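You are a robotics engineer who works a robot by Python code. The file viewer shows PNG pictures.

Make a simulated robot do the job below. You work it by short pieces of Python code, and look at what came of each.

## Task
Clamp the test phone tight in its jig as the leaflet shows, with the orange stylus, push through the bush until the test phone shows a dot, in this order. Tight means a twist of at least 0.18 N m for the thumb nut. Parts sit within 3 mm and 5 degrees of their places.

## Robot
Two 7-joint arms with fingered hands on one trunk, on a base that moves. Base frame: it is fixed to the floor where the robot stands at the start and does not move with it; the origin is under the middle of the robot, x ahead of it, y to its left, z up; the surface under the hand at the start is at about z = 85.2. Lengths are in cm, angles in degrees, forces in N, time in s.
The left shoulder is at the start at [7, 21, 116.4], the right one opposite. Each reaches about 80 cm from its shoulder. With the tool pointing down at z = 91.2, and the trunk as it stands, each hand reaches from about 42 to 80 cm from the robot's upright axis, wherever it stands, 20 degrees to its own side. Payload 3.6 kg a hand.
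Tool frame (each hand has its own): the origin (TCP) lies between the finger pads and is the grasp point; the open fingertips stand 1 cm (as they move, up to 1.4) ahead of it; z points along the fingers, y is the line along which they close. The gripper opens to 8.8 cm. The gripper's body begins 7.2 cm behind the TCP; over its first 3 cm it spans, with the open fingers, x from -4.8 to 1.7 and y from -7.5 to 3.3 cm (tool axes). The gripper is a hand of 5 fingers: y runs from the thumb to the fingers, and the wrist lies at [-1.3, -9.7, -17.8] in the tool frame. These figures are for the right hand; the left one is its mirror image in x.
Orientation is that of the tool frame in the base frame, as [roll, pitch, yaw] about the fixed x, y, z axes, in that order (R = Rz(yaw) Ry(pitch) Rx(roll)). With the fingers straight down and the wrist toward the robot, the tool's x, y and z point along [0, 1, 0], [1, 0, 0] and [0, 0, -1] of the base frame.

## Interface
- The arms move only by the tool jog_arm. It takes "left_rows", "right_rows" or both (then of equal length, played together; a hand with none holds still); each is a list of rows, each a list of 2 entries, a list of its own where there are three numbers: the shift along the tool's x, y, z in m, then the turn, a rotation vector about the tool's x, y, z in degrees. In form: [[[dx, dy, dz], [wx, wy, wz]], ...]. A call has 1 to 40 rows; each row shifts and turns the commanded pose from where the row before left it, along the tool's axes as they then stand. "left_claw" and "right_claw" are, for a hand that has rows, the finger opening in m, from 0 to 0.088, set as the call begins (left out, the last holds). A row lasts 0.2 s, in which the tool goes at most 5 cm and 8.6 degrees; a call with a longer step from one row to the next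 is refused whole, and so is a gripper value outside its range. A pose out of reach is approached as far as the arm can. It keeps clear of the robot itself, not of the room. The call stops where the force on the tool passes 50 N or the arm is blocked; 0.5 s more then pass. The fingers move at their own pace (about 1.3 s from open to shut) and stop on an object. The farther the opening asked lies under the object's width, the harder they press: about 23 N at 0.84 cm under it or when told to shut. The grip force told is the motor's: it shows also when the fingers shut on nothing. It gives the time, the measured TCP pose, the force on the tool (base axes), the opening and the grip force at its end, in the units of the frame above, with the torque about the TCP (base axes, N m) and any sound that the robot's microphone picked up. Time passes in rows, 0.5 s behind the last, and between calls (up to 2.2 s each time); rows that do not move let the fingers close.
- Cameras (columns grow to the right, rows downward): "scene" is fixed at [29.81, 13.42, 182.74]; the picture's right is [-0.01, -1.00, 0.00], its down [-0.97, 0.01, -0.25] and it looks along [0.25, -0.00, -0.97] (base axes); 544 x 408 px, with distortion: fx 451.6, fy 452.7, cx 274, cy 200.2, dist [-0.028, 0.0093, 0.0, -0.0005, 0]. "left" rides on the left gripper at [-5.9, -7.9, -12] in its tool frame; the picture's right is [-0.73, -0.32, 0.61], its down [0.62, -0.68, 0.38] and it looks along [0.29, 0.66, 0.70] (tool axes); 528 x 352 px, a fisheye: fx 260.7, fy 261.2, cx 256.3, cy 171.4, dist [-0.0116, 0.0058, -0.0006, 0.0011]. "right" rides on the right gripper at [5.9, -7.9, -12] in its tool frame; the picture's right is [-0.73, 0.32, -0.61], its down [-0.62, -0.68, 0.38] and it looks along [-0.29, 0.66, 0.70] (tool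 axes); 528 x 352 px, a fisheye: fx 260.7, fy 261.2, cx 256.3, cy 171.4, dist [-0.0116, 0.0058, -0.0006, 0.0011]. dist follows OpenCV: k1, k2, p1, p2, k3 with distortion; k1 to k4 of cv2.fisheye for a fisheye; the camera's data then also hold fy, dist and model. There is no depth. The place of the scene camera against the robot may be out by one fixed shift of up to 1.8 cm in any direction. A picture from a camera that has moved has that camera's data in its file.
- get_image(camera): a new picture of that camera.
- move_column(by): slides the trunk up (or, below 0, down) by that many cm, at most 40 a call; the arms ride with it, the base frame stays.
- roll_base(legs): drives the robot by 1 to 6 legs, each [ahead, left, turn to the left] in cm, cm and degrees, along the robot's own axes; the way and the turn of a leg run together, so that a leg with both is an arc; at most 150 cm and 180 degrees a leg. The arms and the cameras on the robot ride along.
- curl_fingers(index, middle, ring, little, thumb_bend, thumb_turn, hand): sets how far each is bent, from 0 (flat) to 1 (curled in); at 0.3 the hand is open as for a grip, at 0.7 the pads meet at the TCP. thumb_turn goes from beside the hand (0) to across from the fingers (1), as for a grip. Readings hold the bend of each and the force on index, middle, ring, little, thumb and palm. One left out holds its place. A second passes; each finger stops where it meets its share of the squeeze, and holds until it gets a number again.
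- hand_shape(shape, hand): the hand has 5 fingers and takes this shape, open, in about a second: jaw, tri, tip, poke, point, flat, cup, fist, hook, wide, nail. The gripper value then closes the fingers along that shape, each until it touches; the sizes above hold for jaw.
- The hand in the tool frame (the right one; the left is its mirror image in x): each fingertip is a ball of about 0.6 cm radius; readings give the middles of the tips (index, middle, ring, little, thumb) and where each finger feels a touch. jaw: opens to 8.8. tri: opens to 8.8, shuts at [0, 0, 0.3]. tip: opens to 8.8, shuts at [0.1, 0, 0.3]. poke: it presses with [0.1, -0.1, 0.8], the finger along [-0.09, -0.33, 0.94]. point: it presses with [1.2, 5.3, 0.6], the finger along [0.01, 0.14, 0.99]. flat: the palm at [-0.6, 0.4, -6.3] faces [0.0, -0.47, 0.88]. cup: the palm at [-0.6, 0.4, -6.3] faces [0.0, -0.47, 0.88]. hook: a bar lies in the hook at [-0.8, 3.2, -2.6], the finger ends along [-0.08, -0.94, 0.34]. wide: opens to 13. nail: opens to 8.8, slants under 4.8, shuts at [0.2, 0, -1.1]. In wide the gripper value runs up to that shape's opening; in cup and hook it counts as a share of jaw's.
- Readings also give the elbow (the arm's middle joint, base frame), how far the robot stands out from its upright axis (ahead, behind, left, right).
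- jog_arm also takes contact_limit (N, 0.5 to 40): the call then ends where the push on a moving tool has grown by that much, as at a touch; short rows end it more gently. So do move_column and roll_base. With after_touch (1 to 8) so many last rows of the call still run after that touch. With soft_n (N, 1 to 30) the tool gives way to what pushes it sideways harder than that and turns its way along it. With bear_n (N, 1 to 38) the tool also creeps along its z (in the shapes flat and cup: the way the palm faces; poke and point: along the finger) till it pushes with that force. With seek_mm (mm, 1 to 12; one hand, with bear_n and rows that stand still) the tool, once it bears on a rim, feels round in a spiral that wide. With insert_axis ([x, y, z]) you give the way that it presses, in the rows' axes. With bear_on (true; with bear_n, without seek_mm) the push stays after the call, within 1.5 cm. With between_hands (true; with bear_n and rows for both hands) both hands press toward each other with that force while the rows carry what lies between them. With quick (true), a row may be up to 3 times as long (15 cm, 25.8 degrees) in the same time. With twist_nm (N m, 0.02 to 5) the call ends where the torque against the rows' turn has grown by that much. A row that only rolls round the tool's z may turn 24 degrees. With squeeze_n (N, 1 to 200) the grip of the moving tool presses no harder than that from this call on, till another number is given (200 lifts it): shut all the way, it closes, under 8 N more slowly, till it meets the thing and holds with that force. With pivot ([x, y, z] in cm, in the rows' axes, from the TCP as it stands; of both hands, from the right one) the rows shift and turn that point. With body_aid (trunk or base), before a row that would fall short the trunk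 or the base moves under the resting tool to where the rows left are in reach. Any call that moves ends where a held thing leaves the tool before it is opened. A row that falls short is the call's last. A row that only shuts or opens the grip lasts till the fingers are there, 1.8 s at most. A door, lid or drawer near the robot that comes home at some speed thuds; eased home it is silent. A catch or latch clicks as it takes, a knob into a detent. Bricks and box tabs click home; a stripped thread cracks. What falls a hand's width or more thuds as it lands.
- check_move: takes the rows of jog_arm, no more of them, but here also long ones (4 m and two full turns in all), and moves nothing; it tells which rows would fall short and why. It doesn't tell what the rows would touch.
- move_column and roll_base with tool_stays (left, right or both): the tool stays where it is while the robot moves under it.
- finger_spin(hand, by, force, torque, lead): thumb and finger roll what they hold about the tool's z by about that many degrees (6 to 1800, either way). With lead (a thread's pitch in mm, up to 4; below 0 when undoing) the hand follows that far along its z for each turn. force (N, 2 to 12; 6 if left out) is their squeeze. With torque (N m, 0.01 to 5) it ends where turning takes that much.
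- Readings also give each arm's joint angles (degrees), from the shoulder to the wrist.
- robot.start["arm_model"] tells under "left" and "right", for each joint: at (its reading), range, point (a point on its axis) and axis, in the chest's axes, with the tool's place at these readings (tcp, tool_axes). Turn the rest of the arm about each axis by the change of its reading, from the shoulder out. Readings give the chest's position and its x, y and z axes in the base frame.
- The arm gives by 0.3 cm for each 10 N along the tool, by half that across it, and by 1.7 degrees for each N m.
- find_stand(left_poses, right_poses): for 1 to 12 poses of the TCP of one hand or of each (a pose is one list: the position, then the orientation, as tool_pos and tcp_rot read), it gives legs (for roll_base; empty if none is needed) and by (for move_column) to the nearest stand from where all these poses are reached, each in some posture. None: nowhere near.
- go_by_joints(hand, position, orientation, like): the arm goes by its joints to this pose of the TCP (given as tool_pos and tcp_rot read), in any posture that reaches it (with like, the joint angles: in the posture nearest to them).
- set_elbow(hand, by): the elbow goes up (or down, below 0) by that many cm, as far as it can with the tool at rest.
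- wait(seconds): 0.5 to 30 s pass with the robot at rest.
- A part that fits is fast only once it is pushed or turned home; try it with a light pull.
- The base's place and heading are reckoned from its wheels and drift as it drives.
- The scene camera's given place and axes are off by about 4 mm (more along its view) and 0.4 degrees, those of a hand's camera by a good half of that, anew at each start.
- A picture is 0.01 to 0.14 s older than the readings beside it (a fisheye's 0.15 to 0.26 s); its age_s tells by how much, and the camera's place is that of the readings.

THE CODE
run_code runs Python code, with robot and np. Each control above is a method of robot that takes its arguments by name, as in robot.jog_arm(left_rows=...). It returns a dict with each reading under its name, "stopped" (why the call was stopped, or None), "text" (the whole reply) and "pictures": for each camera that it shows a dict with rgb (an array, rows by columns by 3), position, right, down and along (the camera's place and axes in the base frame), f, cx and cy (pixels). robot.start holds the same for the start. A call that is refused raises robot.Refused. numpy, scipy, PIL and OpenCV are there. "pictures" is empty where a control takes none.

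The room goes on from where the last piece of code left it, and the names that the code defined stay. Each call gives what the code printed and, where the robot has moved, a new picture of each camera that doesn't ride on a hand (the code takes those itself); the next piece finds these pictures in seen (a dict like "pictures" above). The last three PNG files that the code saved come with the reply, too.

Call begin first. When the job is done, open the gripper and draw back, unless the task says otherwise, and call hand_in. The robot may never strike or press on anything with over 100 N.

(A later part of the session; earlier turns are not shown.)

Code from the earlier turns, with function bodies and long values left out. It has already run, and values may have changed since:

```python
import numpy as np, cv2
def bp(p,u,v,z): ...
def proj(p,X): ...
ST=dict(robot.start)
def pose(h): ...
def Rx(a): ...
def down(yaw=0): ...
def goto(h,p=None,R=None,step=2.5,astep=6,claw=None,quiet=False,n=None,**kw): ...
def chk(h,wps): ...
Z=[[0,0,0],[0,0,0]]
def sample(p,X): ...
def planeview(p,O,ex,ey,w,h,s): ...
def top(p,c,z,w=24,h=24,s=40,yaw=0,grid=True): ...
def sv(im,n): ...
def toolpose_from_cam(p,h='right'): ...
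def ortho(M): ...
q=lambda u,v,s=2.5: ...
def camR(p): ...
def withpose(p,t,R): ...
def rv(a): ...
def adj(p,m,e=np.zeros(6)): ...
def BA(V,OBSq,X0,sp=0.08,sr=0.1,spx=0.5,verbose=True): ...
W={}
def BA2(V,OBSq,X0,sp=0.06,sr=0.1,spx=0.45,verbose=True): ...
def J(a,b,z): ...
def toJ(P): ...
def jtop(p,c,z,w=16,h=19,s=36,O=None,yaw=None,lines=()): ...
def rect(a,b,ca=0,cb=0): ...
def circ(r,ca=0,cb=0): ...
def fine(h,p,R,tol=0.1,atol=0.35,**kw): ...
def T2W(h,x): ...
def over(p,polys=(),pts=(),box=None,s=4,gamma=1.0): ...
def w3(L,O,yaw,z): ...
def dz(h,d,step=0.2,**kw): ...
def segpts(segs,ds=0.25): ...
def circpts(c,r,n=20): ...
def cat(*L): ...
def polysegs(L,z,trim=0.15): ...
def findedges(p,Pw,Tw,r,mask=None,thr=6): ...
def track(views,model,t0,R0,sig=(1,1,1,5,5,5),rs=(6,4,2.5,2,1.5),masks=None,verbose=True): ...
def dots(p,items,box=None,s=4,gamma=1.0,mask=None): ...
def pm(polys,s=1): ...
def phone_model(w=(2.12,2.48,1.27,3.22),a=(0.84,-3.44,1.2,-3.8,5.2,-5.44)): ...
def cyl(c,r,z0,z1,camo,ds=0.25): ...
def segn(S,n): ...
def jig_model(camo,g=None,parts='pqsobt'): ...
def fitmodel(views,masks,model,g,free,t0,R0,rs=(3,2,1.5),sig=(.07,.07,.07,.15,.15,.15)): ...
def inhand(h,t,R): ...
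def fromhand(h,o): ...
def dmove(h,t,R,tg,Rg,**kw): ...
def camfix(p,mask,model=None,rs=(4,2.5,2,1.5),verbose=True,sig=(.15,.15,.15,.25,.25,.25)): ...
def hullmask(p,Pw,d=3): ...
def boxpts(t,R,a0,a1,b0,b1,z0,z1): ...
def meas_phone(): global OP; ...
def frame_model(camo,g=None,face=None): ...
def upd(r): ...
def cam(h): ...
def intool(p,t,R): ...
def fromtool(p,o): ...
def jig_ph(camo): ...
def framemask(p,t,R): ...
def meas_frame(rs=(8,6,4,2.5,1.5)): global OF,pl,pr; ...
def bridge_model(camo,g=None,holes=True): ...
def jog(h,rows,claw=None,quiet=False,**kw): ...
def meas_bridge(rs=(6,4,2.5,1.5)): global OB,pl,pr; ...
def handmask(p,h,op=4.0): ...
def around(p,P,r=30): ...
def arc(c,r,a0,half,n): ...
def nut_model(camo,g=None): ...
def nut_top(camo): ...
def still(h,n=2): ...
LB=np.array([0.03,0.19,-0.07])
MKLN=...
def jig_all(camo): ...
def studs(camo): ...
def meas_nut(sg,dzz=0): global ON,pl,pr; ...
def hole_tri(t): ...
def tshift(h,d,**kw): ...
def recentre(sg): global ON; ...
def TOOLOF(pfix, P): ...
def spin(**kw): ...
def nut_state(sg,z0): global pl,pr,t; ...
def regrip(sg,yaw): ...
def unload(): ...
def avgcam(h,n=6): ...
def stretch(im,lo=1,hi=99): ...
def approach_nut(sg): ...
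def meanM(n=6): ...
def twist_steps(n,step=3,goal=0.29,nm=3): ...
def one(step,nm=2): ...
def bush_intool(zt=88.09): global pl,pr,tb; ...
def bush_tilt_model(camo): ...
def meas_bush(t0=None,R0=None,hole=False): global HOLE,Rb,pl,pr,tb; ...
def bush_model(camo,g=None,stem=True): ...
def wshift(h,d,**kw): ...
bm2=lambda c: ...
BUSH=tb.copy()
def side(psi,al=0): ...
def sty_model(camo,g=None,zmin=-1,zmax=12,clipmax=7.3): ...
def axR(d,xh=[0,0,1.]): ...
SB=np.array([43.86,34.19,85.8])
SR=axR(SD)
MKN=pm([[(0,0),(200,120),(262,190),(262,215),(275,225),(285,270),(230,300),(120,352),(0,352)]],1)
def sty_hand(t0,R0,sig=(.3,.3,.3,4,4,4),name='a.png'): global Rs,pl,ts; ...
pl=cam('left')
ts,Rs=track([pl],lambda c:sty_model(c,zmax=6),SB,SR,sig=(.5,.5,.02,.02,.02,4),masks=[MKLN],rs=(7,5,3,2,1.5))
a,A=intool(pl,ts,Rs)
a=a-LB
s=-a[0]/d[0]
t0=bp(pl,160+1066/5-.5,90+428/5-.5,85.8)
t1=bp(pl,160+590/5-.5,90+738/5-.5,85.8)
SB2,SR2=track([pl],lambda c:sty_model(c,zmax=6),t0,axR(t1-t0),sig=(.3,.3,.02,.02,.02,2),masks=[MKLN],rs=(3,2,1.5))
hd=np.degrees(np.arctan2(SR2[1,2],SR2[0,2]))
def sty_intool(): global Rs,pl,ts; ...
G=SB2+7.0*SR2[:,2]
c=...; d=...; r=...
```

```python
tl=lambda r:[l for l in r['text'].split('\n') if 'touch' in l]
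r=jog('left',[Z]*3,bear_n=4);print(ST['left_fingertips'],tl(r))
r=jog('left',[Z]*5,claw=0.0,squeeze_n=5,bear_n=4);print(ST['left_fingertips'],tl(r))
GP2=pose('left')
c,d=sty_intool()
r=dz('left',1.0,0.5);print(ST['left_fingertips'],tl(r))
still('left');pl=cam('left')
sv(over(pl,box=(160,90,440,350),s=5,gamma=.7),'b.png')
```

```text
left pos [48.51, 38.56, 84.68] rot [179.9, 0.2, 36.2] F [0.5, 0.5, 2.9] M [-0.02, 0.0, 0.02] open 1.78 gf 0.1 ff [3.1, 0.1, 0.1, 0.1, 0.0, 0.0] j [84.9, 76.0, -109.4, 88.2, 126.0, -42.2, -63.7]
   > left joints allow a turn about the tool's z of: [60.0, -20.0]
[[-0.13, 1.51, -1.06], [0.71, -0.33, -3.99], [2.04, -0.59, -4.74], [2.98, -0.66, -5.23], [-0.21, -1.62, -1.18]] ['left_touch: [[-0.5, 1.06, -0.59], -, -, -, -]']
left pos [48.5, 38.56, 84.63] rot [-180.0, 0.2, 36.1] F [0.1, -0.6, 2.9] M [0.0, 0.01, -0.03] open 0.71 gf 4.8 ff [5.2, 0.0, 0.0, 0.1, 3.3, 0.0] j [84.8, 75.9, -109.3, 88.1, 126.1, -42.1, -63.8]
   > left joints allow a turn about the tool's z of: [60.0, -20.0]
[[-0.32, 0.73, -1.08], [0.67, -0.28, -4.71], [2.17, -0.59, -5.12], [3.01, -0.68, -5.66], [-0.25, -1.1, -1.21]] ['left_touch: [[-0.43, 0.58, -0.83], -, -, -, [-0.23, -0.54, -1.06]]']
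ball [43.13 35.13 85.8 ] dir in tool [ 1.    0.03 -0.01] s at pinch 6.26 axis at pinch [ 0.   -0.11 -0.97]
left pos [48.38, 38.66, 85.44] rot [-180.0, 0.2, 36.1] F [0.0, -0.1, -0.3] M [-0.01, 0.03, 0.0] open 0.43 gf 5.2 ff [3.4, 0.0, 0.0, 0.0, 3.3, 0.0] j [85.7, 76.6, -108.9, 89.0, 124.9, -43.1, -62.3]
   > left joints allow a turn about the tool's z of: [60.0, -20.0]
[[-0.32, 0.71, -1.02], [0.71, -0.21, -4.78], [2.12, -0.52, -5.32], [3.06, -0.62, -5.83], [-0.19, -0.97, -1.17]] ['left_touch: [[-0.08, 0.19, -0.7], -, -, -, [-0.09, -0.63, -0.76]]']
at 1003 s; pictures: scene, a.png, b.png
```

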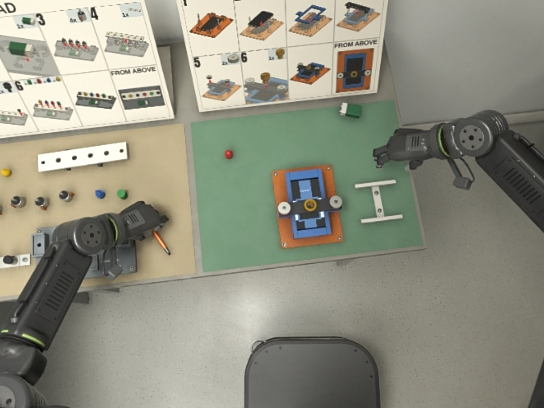

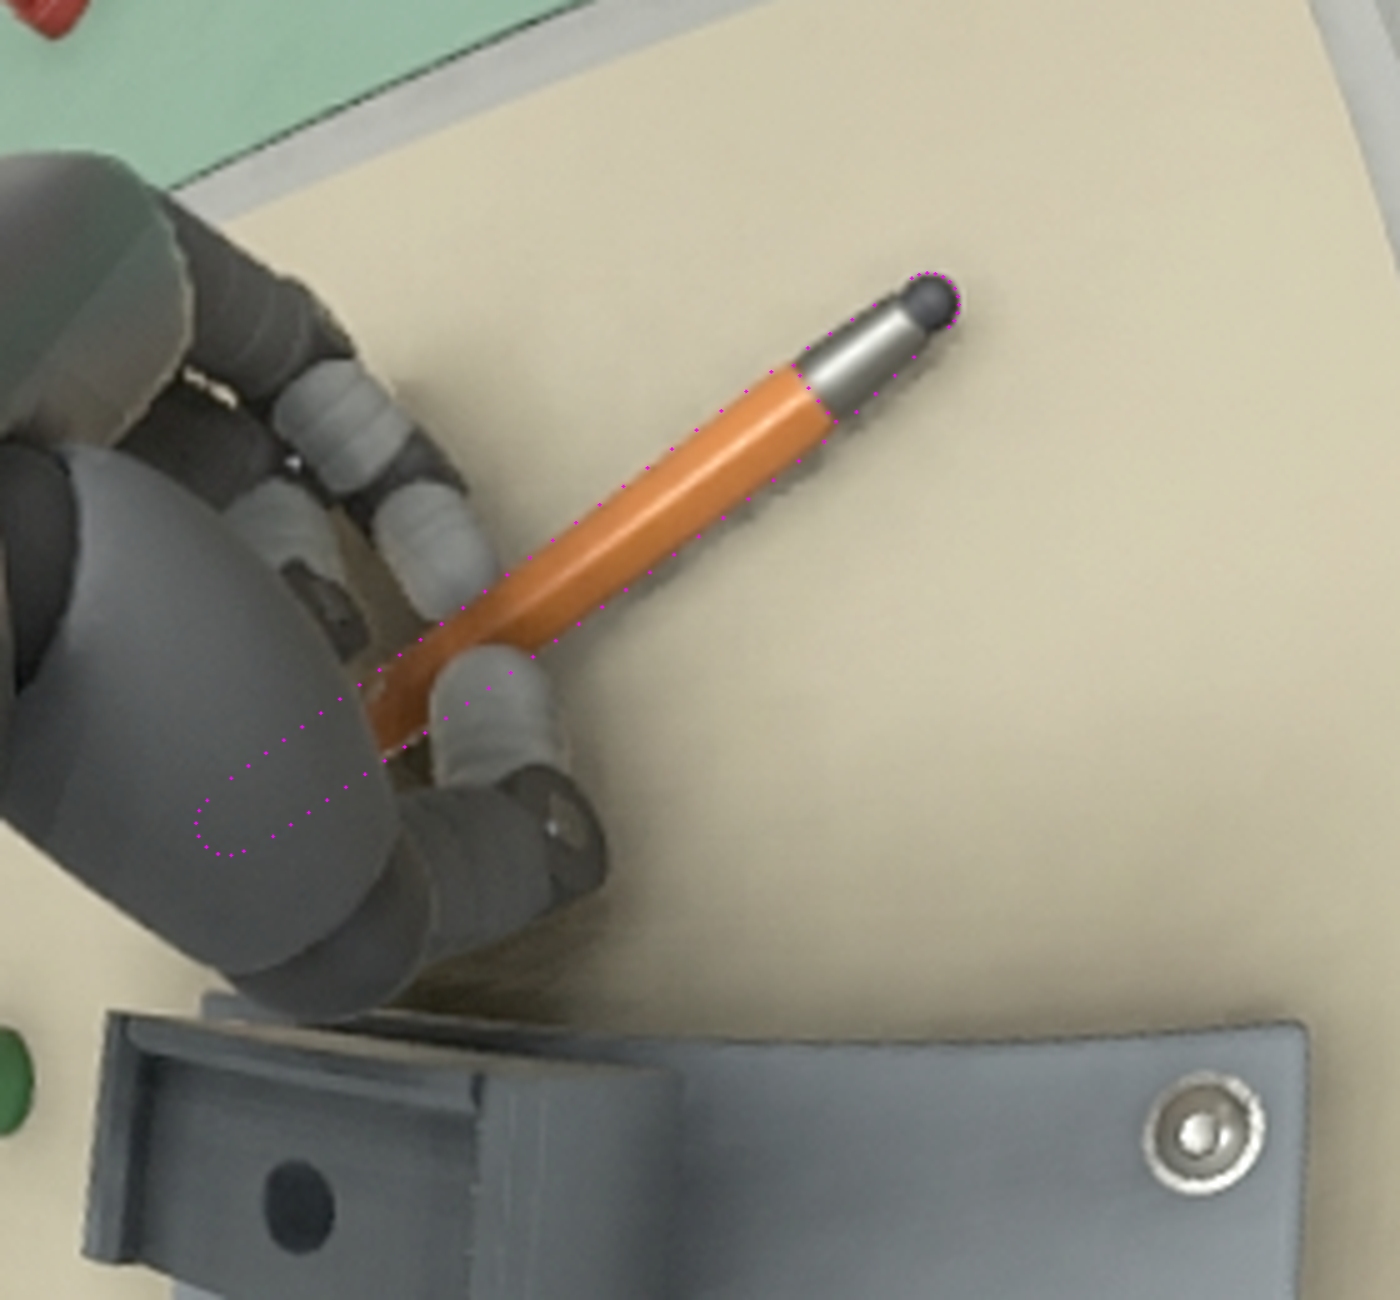

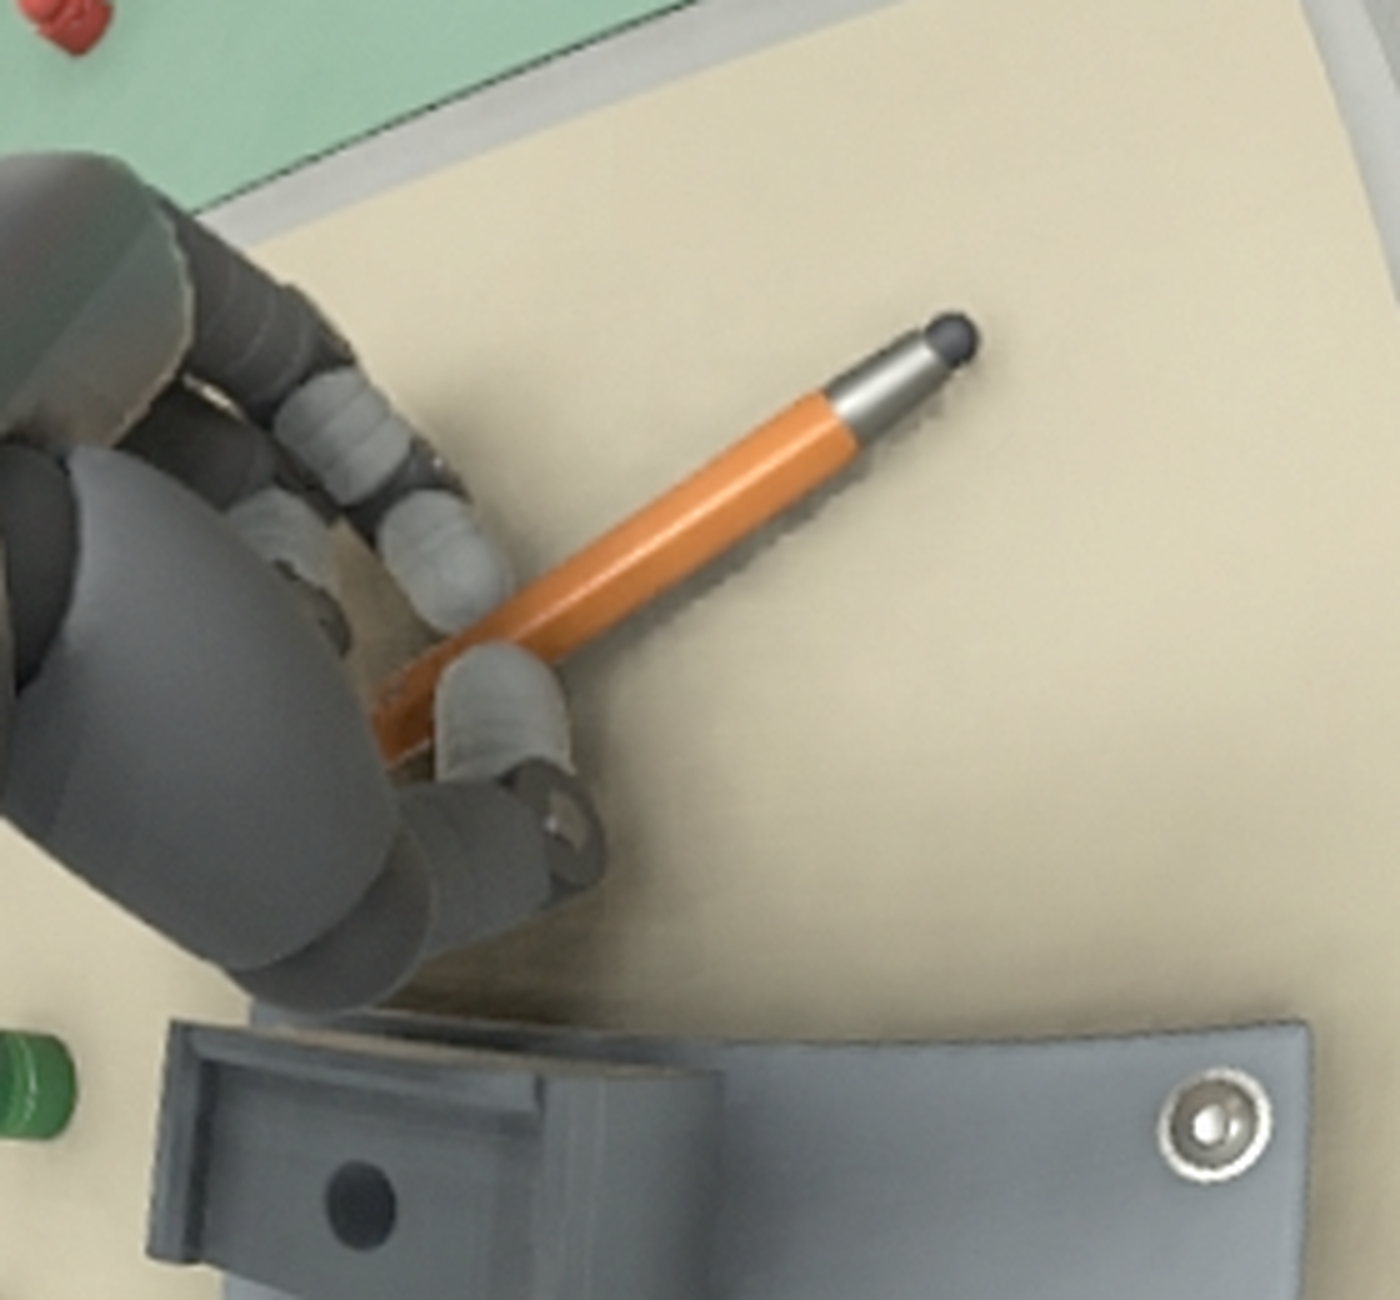

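```python
def gs(tag=''):
    ft=np.array(ST['left_fingertips']);print(tag,'open',ST['left_opening'],'gf',ST['left_gripper_force'],'ff',ST['left_finger forces'],'tips',ft[0],ft[4],'dist %.2f'%np.linalg.norm(ft[0]-ft[4]))
ims=[]
def snap():
    global pl
    pl=cam('left');ims.append(over(pl,box=(225,175,305,255),s=6,gamma=.6))
snap()
r=upd(robot.wait(seconds=5));gs('5N');print(tl(r));snap()
r=jog('left',[Z]*6,claw=0.0,squeeze_n=7.5,quiet=True);gs('7.5N');print(tl(r))
r=upd(robot.wait(seconds=5));gs('7.5N');print(tl(r));snap()
sv(np.hstack(ims),'a.png')
```

```text
5N open 0.38 gf 4.8 ff [4.3, 0.0, 0.0, 0.1, 4.2, 0.0] tips [-0.23  0.63 -0.99] [-0.19 -0.97 -1.17] dist 1.61
['left_touch: [[-0.03, 0.22, -0.7], -, -, -, [-0.16, -0.58, -0.78]]']
7.5N open 0.27 gf 7.7 ff [6.6, 0.0, 0.0, 0.0, 6.1, 0.0] tips [-0.52  0.6  -0.96] [-0.31 -1.01 -1.15] dist 1.63
['left_touch: [[-0.33, 0.25, -0.8], -, -, -, [-0.47, -0.68, -0.66]]']
7.5N open 0.32 gf 7.8 ff [8.0, 0.1, 0.1, 0.0, 7.8, 0.1] tips [-0.25  0.55 -1.1 ] [-0.31 -1.01 -1.15] dist 1.56
['left_touch: [[-0.12, 0.18, -0.73], -, -, -, [-0.06, -0.53, -0.71]]']
at 1015 s; pictures: scene, a.png
```

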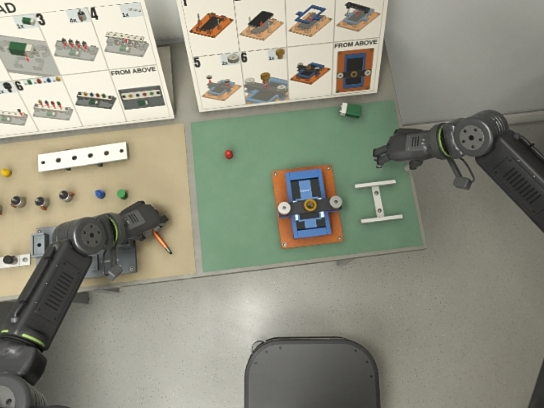

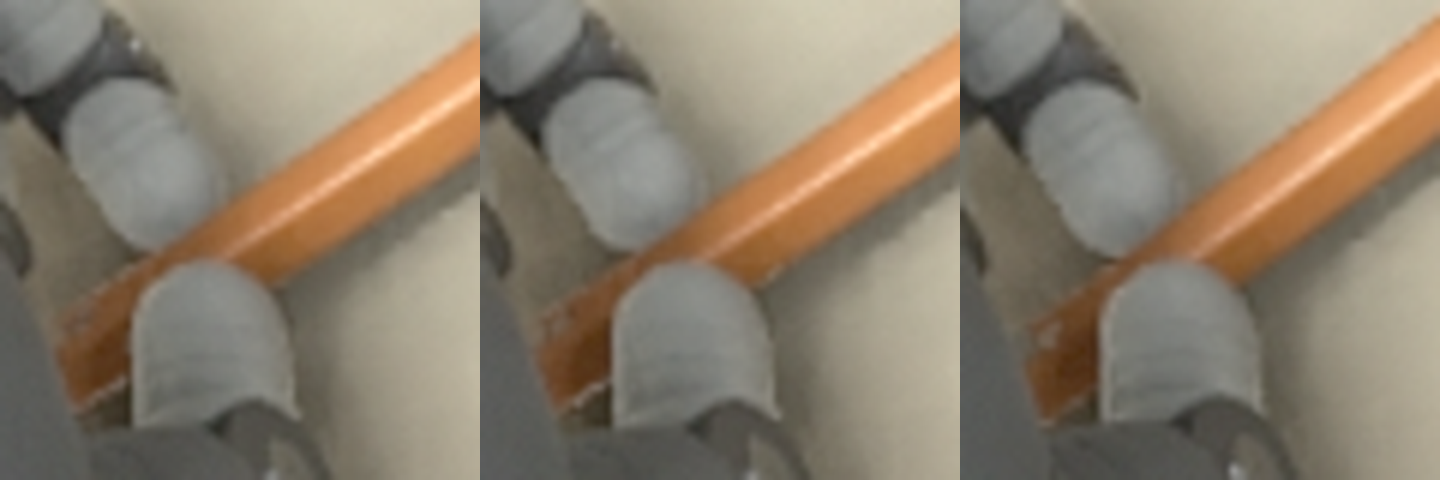

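```python
ims=[]
def px():
    global pl
    pl=cam('left');im=pl['rgb'].astype(float)
    tp,Rt=pl['tool'];return pl
def sty_hand(name=None,pin=np.array([-.25,-.2,-.65])):
    global pl,ts,Rs,OS
    pl=cam('left');t0,R0=fromtool(pl,OS);tp,Rt=pl['tool']
    t1,R1=track([pl],lambda c:sty_model(c,zmax=5.3),t0,R0,sig=(.15,.15,.15,3,3,3),masks=[MKN],rs=(5,3,2,1.5),verbose=False)
    u0=proj(pl,t1);u1=proj(pl,t1+R1[:,2]*5.2)
    OS=intool(pl,t1,R1);ts,Rs=t1,R1;a=OS[0]-LB;d=OS[1][:,2];s=(-0.25-a[0])/d[0]
    print('ball',ts,'in tool',a,'dir',d,'s %.2f'%s,'axis at pinch',a+s*d,'px',u0,u1)
    if name: sv(dots(pl,[(sty_model,ts,Rs)],box=(160,90,440,350),s=5,gamma=.7),name)
OS=(np.array([-6.25,-.2,-.5])+LB,axR([1,0,-.03]))
sty_hand('a.png')
r=dz('left',1.0,0.25,quiet=True);still('left');gs();print(tl(r));sty_hand()
for i in range(2):
    r=upd(robot.wait(seconds=5));gs();print(tl(r));sty_hand('b.png')
```

```text
ball [43.37 34.96 86.33] in tool [-6.21 -0.15 -0.42] dir [ 1.    0.01 -0.01] s 5.96 axis at pinch [-0.25 -0.08 -0.49] px [346.48 153.54] [272.01 211.56]
 open 0.29 gf 7.8 ff [7.1, 0.1, 0.1, 0.1, 7.1, 0.0] tips [-0.25  0.55 -1.1 ] [-0.31 -1.01 -1.15] dist 1.56
['left_touch: [[-0.11, 0.15, -0.74], -, -, -, [-0.18, -0.58, -0.82]]']
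ball [43.37 35.09 87.01] in tool [-6.13 -0.22 -0.27] dir [1.   0.05 0.  ] s 5.88 axis at pinch [-0.25  0.05 -0.26] px [347.02 156.63] [272.49 211.86]
 open 0.3 gf 7.6 ff [6.8, 0.0, 0.0, 0.1, 7.3, 0.1] tips [-0.25  0.55 -1.1 ] [-0.31 -1.01 -1.15] dist 1.56
['left_touch: [[-0.11, 0.23, -0.72], -, -, -, [-0.15, -0.56, -0.72]]']
ball [43.34 35.14 86.9 ] in tool [-6.11 -0.27 -0.16] dir [1.   0.08 0.01] s 5.88 axis at pinch [-0.25  0.21 -0.11] px [347.98 158.37] [272.97 210.71]
 open 0.29 gf 7.1 ff [6.8, 0.0, 0.0, 0.0, 6.8, 0.0] tips [-0.24  0.61 -1.02] [-0.17 -1.02 -1.08] dist 1.63
['left_touch: [[0.0, 0.31, -0.75], -, -, -, [-0.23, -0.63, -0.71]]']
ball [43.3  35.26 86.75] in tool [-6.08 -0.4  -0.01] dir [0.99 0.12 0.01] s 5.87 axis at pinch [-0.25  0.28  0.02] px [349.8  161.58] [273.87 210.86]
at 1026 s; pictures: scene, a.png, b.png
```

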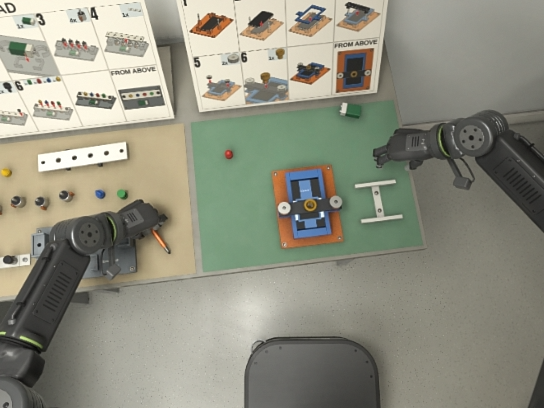

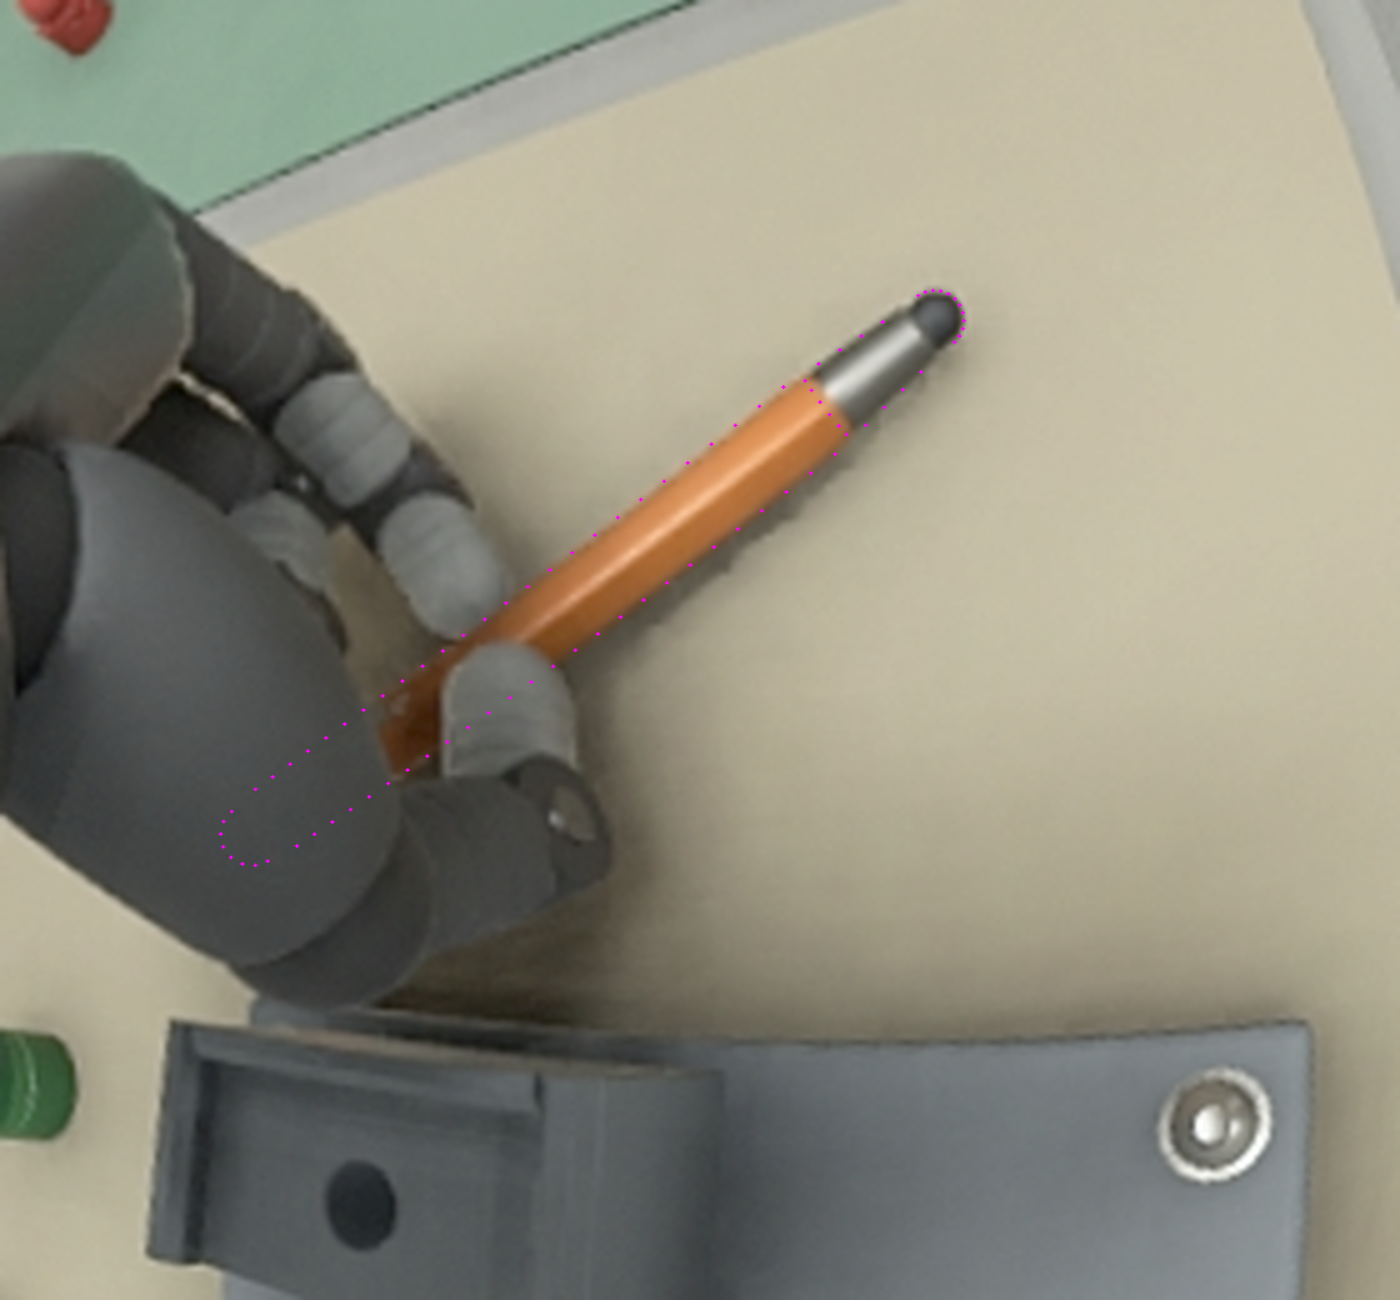

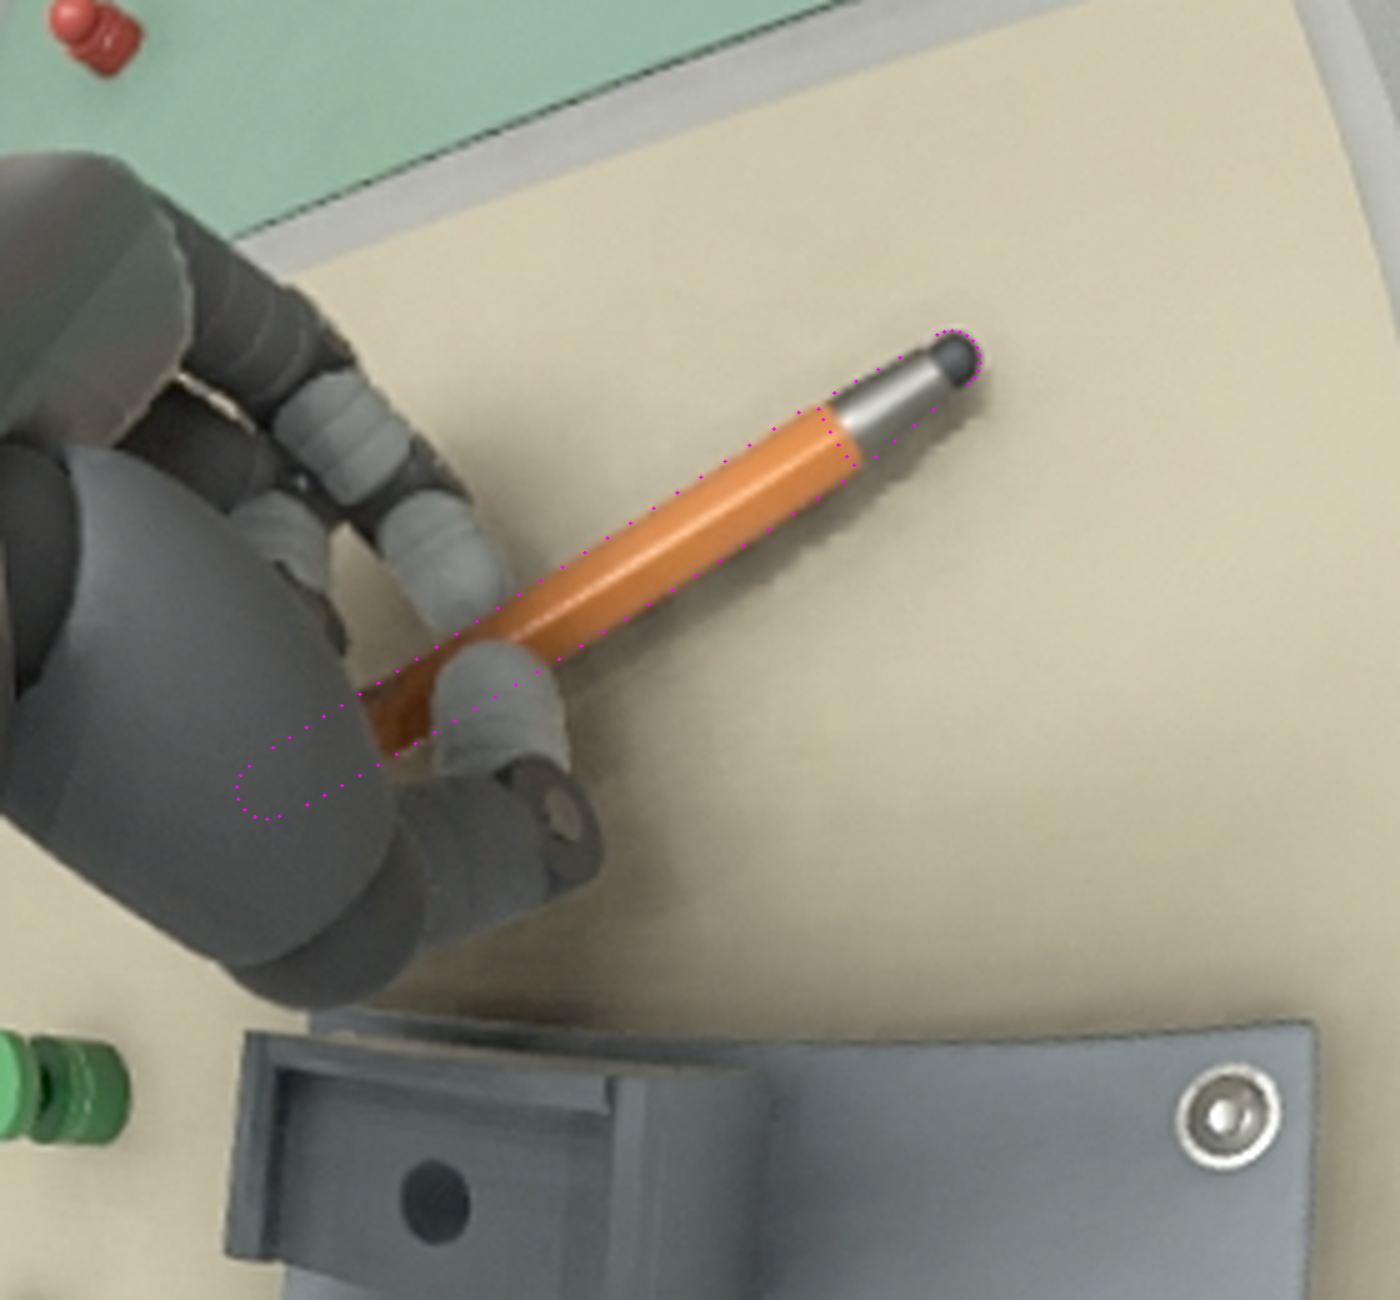

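```python
p=W['base_screen']
print([bp(p,u/2.5,v/2.5,85.2) for u,v in((900,770),(1100,545),(1290,240))])
r=chk('left',[([48.6,37,89],down(-53.9)),([51,24,91.5],side(20,50)),([51,20,96],side(15,0)),([51,20,99.5],side(15,0)),([52.9,5.3,99.5],side(15,0)),([52.9,5.3,93.8],side(15,0))])
if 'every row' in r['text']:
    goto('left',[48.6,37,89],down(-53.9),step=.6,quiet=True);gs()
    goto('left',[51,24,91.5],side(20,50),step=1.0,astep=3,quiet=True);gs();still('left')
    sty_hand('a.png')
    goto('left',[51,20,96],side(15,0),step=1.0,astep=3);gs();still('left')
    sty_hand()
    pr=cam('right')
    sv(over(pl,s=2.5,gamma=.8),'b.png');sv(over(pr,s=2.5,gamma=.8),'c.png')
```

```text
[array([39.76, 12.5 , 85.2 ]), array([41.2 ,  3.29, 85.2 ]), array([ 42.7 , -10.39,  85.2 ])]
every row is in reach
left fingertips at the last pose, as now bent (base frame): [[52.3, 4.5, 93.6], [48.3, 4.2, 94.6], [47.7, 4.2, 96.0], [47.2, 4.3, 97.0], [51.7, 6.0, 93.7]]
 open 0.29 gf 8.1 ff [6.7, 0.0, 0.0, 0.0, 6.7, 0.1] tips [-0.24  0.61 -1.02] [-0.17 -1.02 -1.08] dist 1.63
 open 0.28 gf 7.1 ff [6.5, 0.0, 0.0, 0.1, 6.6, 0.1] tips [-0.24  0.61 -1.02] [-0.03 -0.96 -1.11] dist 1.59
ball [46.57 22.74 87.45] in tool [-6.07 -0.45  0.08] dir [0.99 0.13 0.01] s 5.87 axis at pinch [-0.25  0.34  0.14] px [350.6 163. ] [274.62 210.81]
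left pos [51.04, 19.89, 96.1] rot [70.7, -89.9, 124.2] F [0.4, 0.6, 0.2] M [-0.01, 0.0, 0.01] open 0.31 gf 7.7 ff [6.7, 0.0, 0.0, 0.0, 6.9, 0.0] j [57.1, 68.6, -96.1, 129.3, -52.6, -48.5, 26.5]
   > left joints allow a turn about the tool's z of: [100.0, -200.0]
 open 0.31 gf 7.7 ff [6.7, 0.0, 0.0, 0.0, 6.9, 0.0] tips [-0.3   0.6  -1.09] [-0.24 -1.03 -1.24] dist 1.64
ball [50.81 20.15 90.1 ] in tool [-6.07 -0.4   0.12] dir [0.99 0.13 0.03] s 5.88 axis at pinch [-0.25  0.38  0.31] px [350.49 162.57] [275.96 210.89]
at 1036 s; pictures: scene, a.png, b.png, c.png
```

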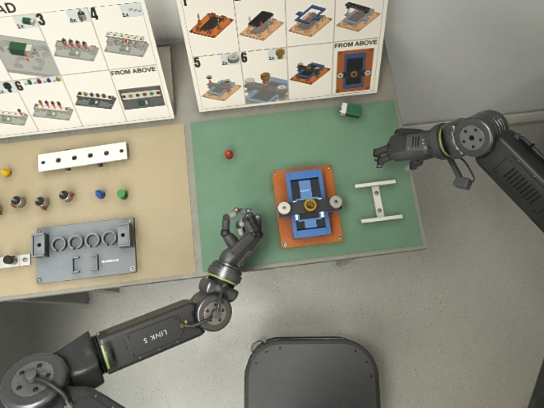

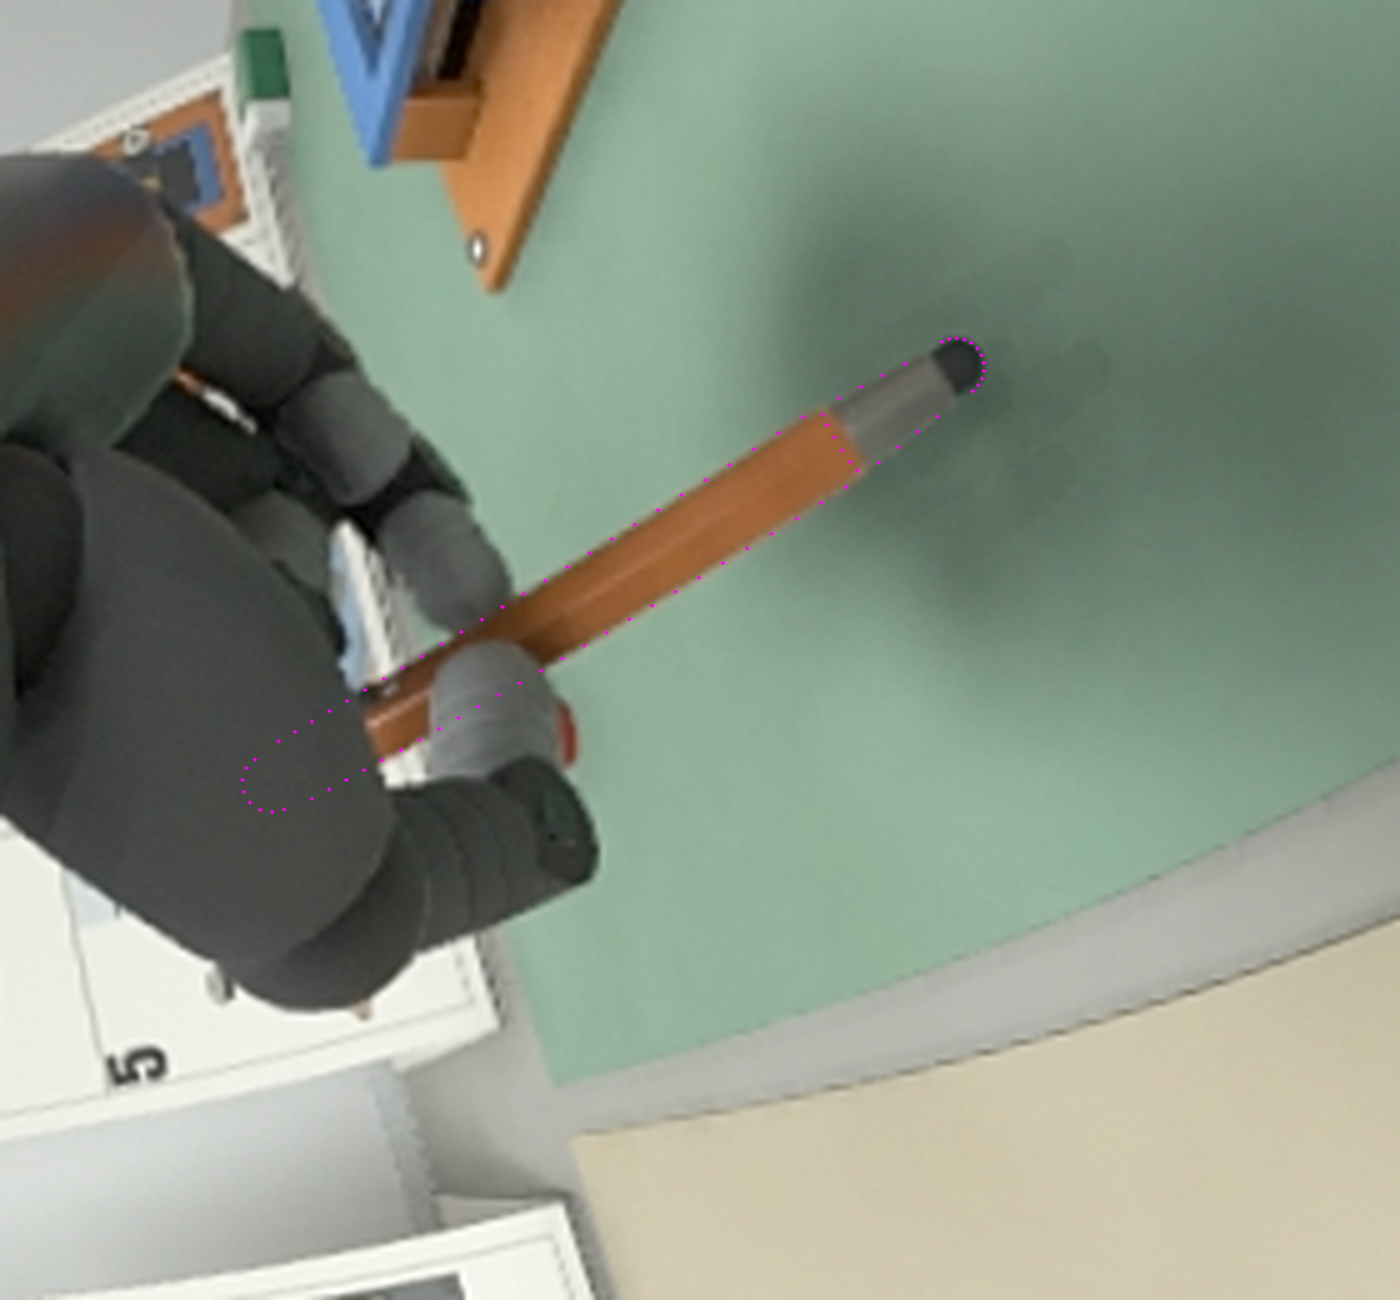

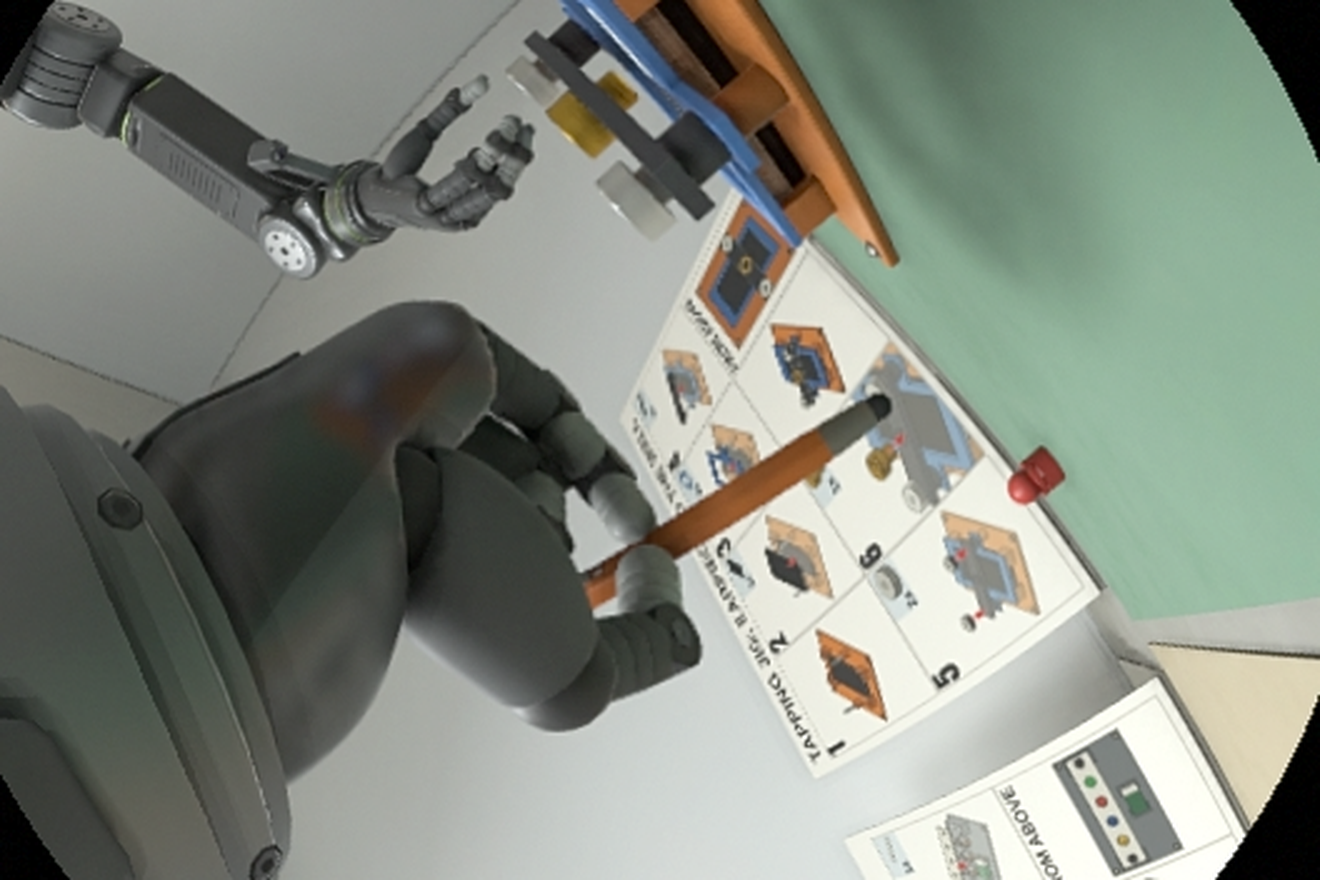

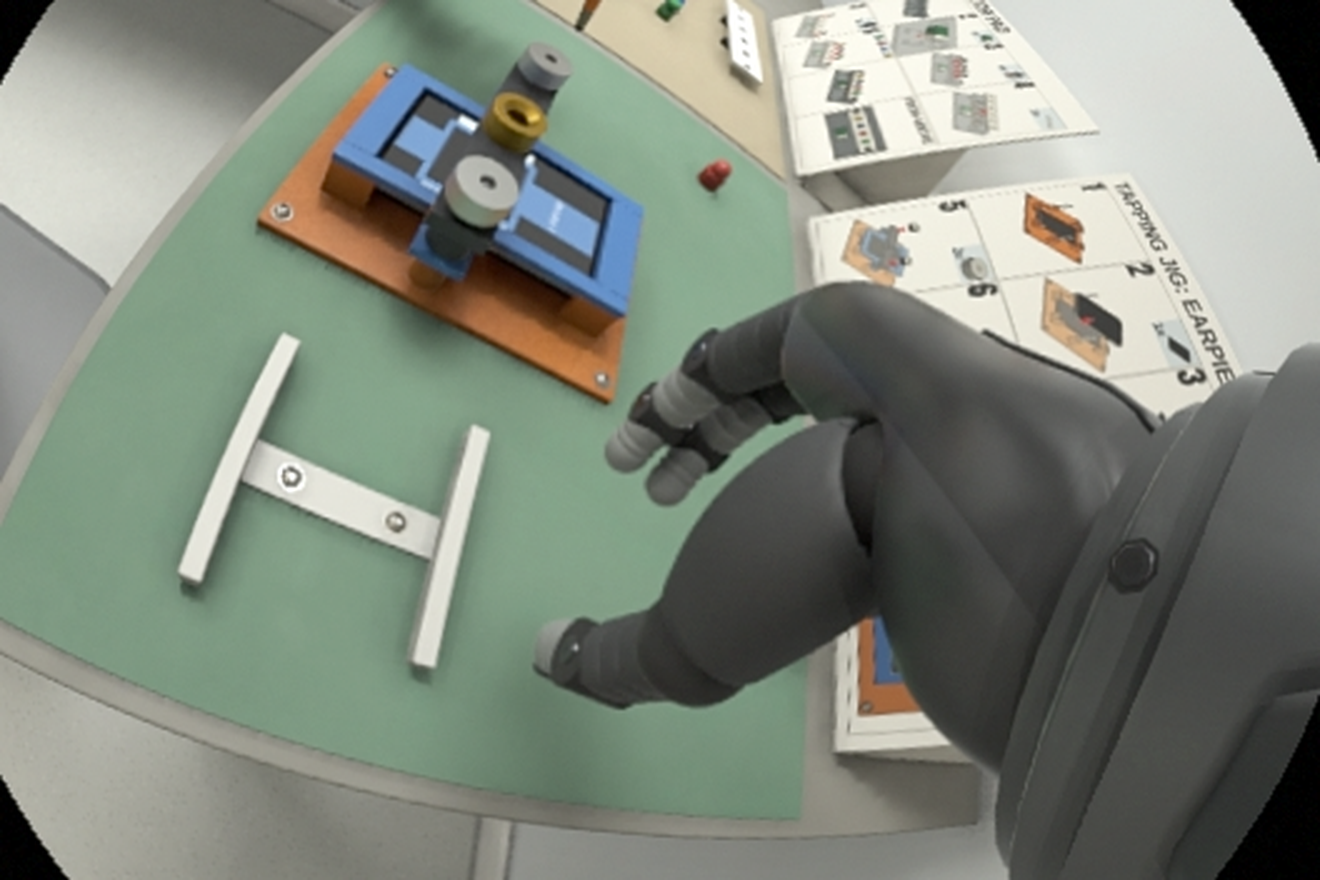

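```python
RW=down(85)@Rx(-22)
r=chk('right',[([61,-7,95],RW)])
if 'every row' in r['text']: fine('right',np.array([61,-7,95.]),RW,step=1.5)
goto('left',[51,20,99.8],side(15,0),step=.8,quiet=True)
goto('left',[52.6,5.0,99.8],side(15,0),step=1.0);gs();still('left')
sty_hand()
pr=cam('right')
sv(over(pl,pts=[BUSH],s=2.5,gamma=.8),'b.png');sv(over(pr,pts=[BUSH],s=2.5,gamma=.8),'c.png')
```

```text
every row is in reach
right fingertips at the last pose, as now bent (base frame): [[60.5, -4.3, 95.6], [62.0, -4.5, 95.7], [62.9, -9.5, 99.0], [63.9, -9.9, 99.5], [60.8, -9.5, 93.7]]
right pos [61.09, -7.0, 94.99] rot [158.1, 0.1, 175.0] F [-0.3, 0.2, -0.3] M [0.02, 0.0, 0.0] open 4.16 gf 0.1 ff [0.0, 0.1, 0.0, 0.0, 0.1, 0.1] j [76.6, 31.6, -81.0, 61.9, 134.5, -58.5, -73.9]
   > right joints allow a turn about the tool's z of: [40.0, -20.0]
left pos [52.92, 4.95, 99.88] rot [137.0, -89.8, 58.4] F [0.8, 0.7, 0.4] M [0.0, -0.02, -0.01] open 0.26 gf 7.8 ff [6.9, 0.0, 0.0, 0.1, 6.5, 0.0] j [62.6, 39.7, -93.8, 126.4, -31.6, -67.0, 4.6]
   > left joints allow a turn about the tool's z of: [130.0, -130.0]
 open 0.26 gf 7.8 ff [6.9, 0.0, 0.0, 0.1, 6.5, 0.0] tips [-0.3   0.6  -1.09] [-0.31 -0.9  -1.2 ] dist 1.50
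ball [52.73  5.07 93.82] in tool [-6.12 -0.25  0.08] dir [0.99 0.12 0.05] s 5.93 axis at pinch [-0.25  0.46  0.4 ] px [349.42 159.75] [276.74 209.72]
at 1044 s; pictures: scene, b.png, c.png
```

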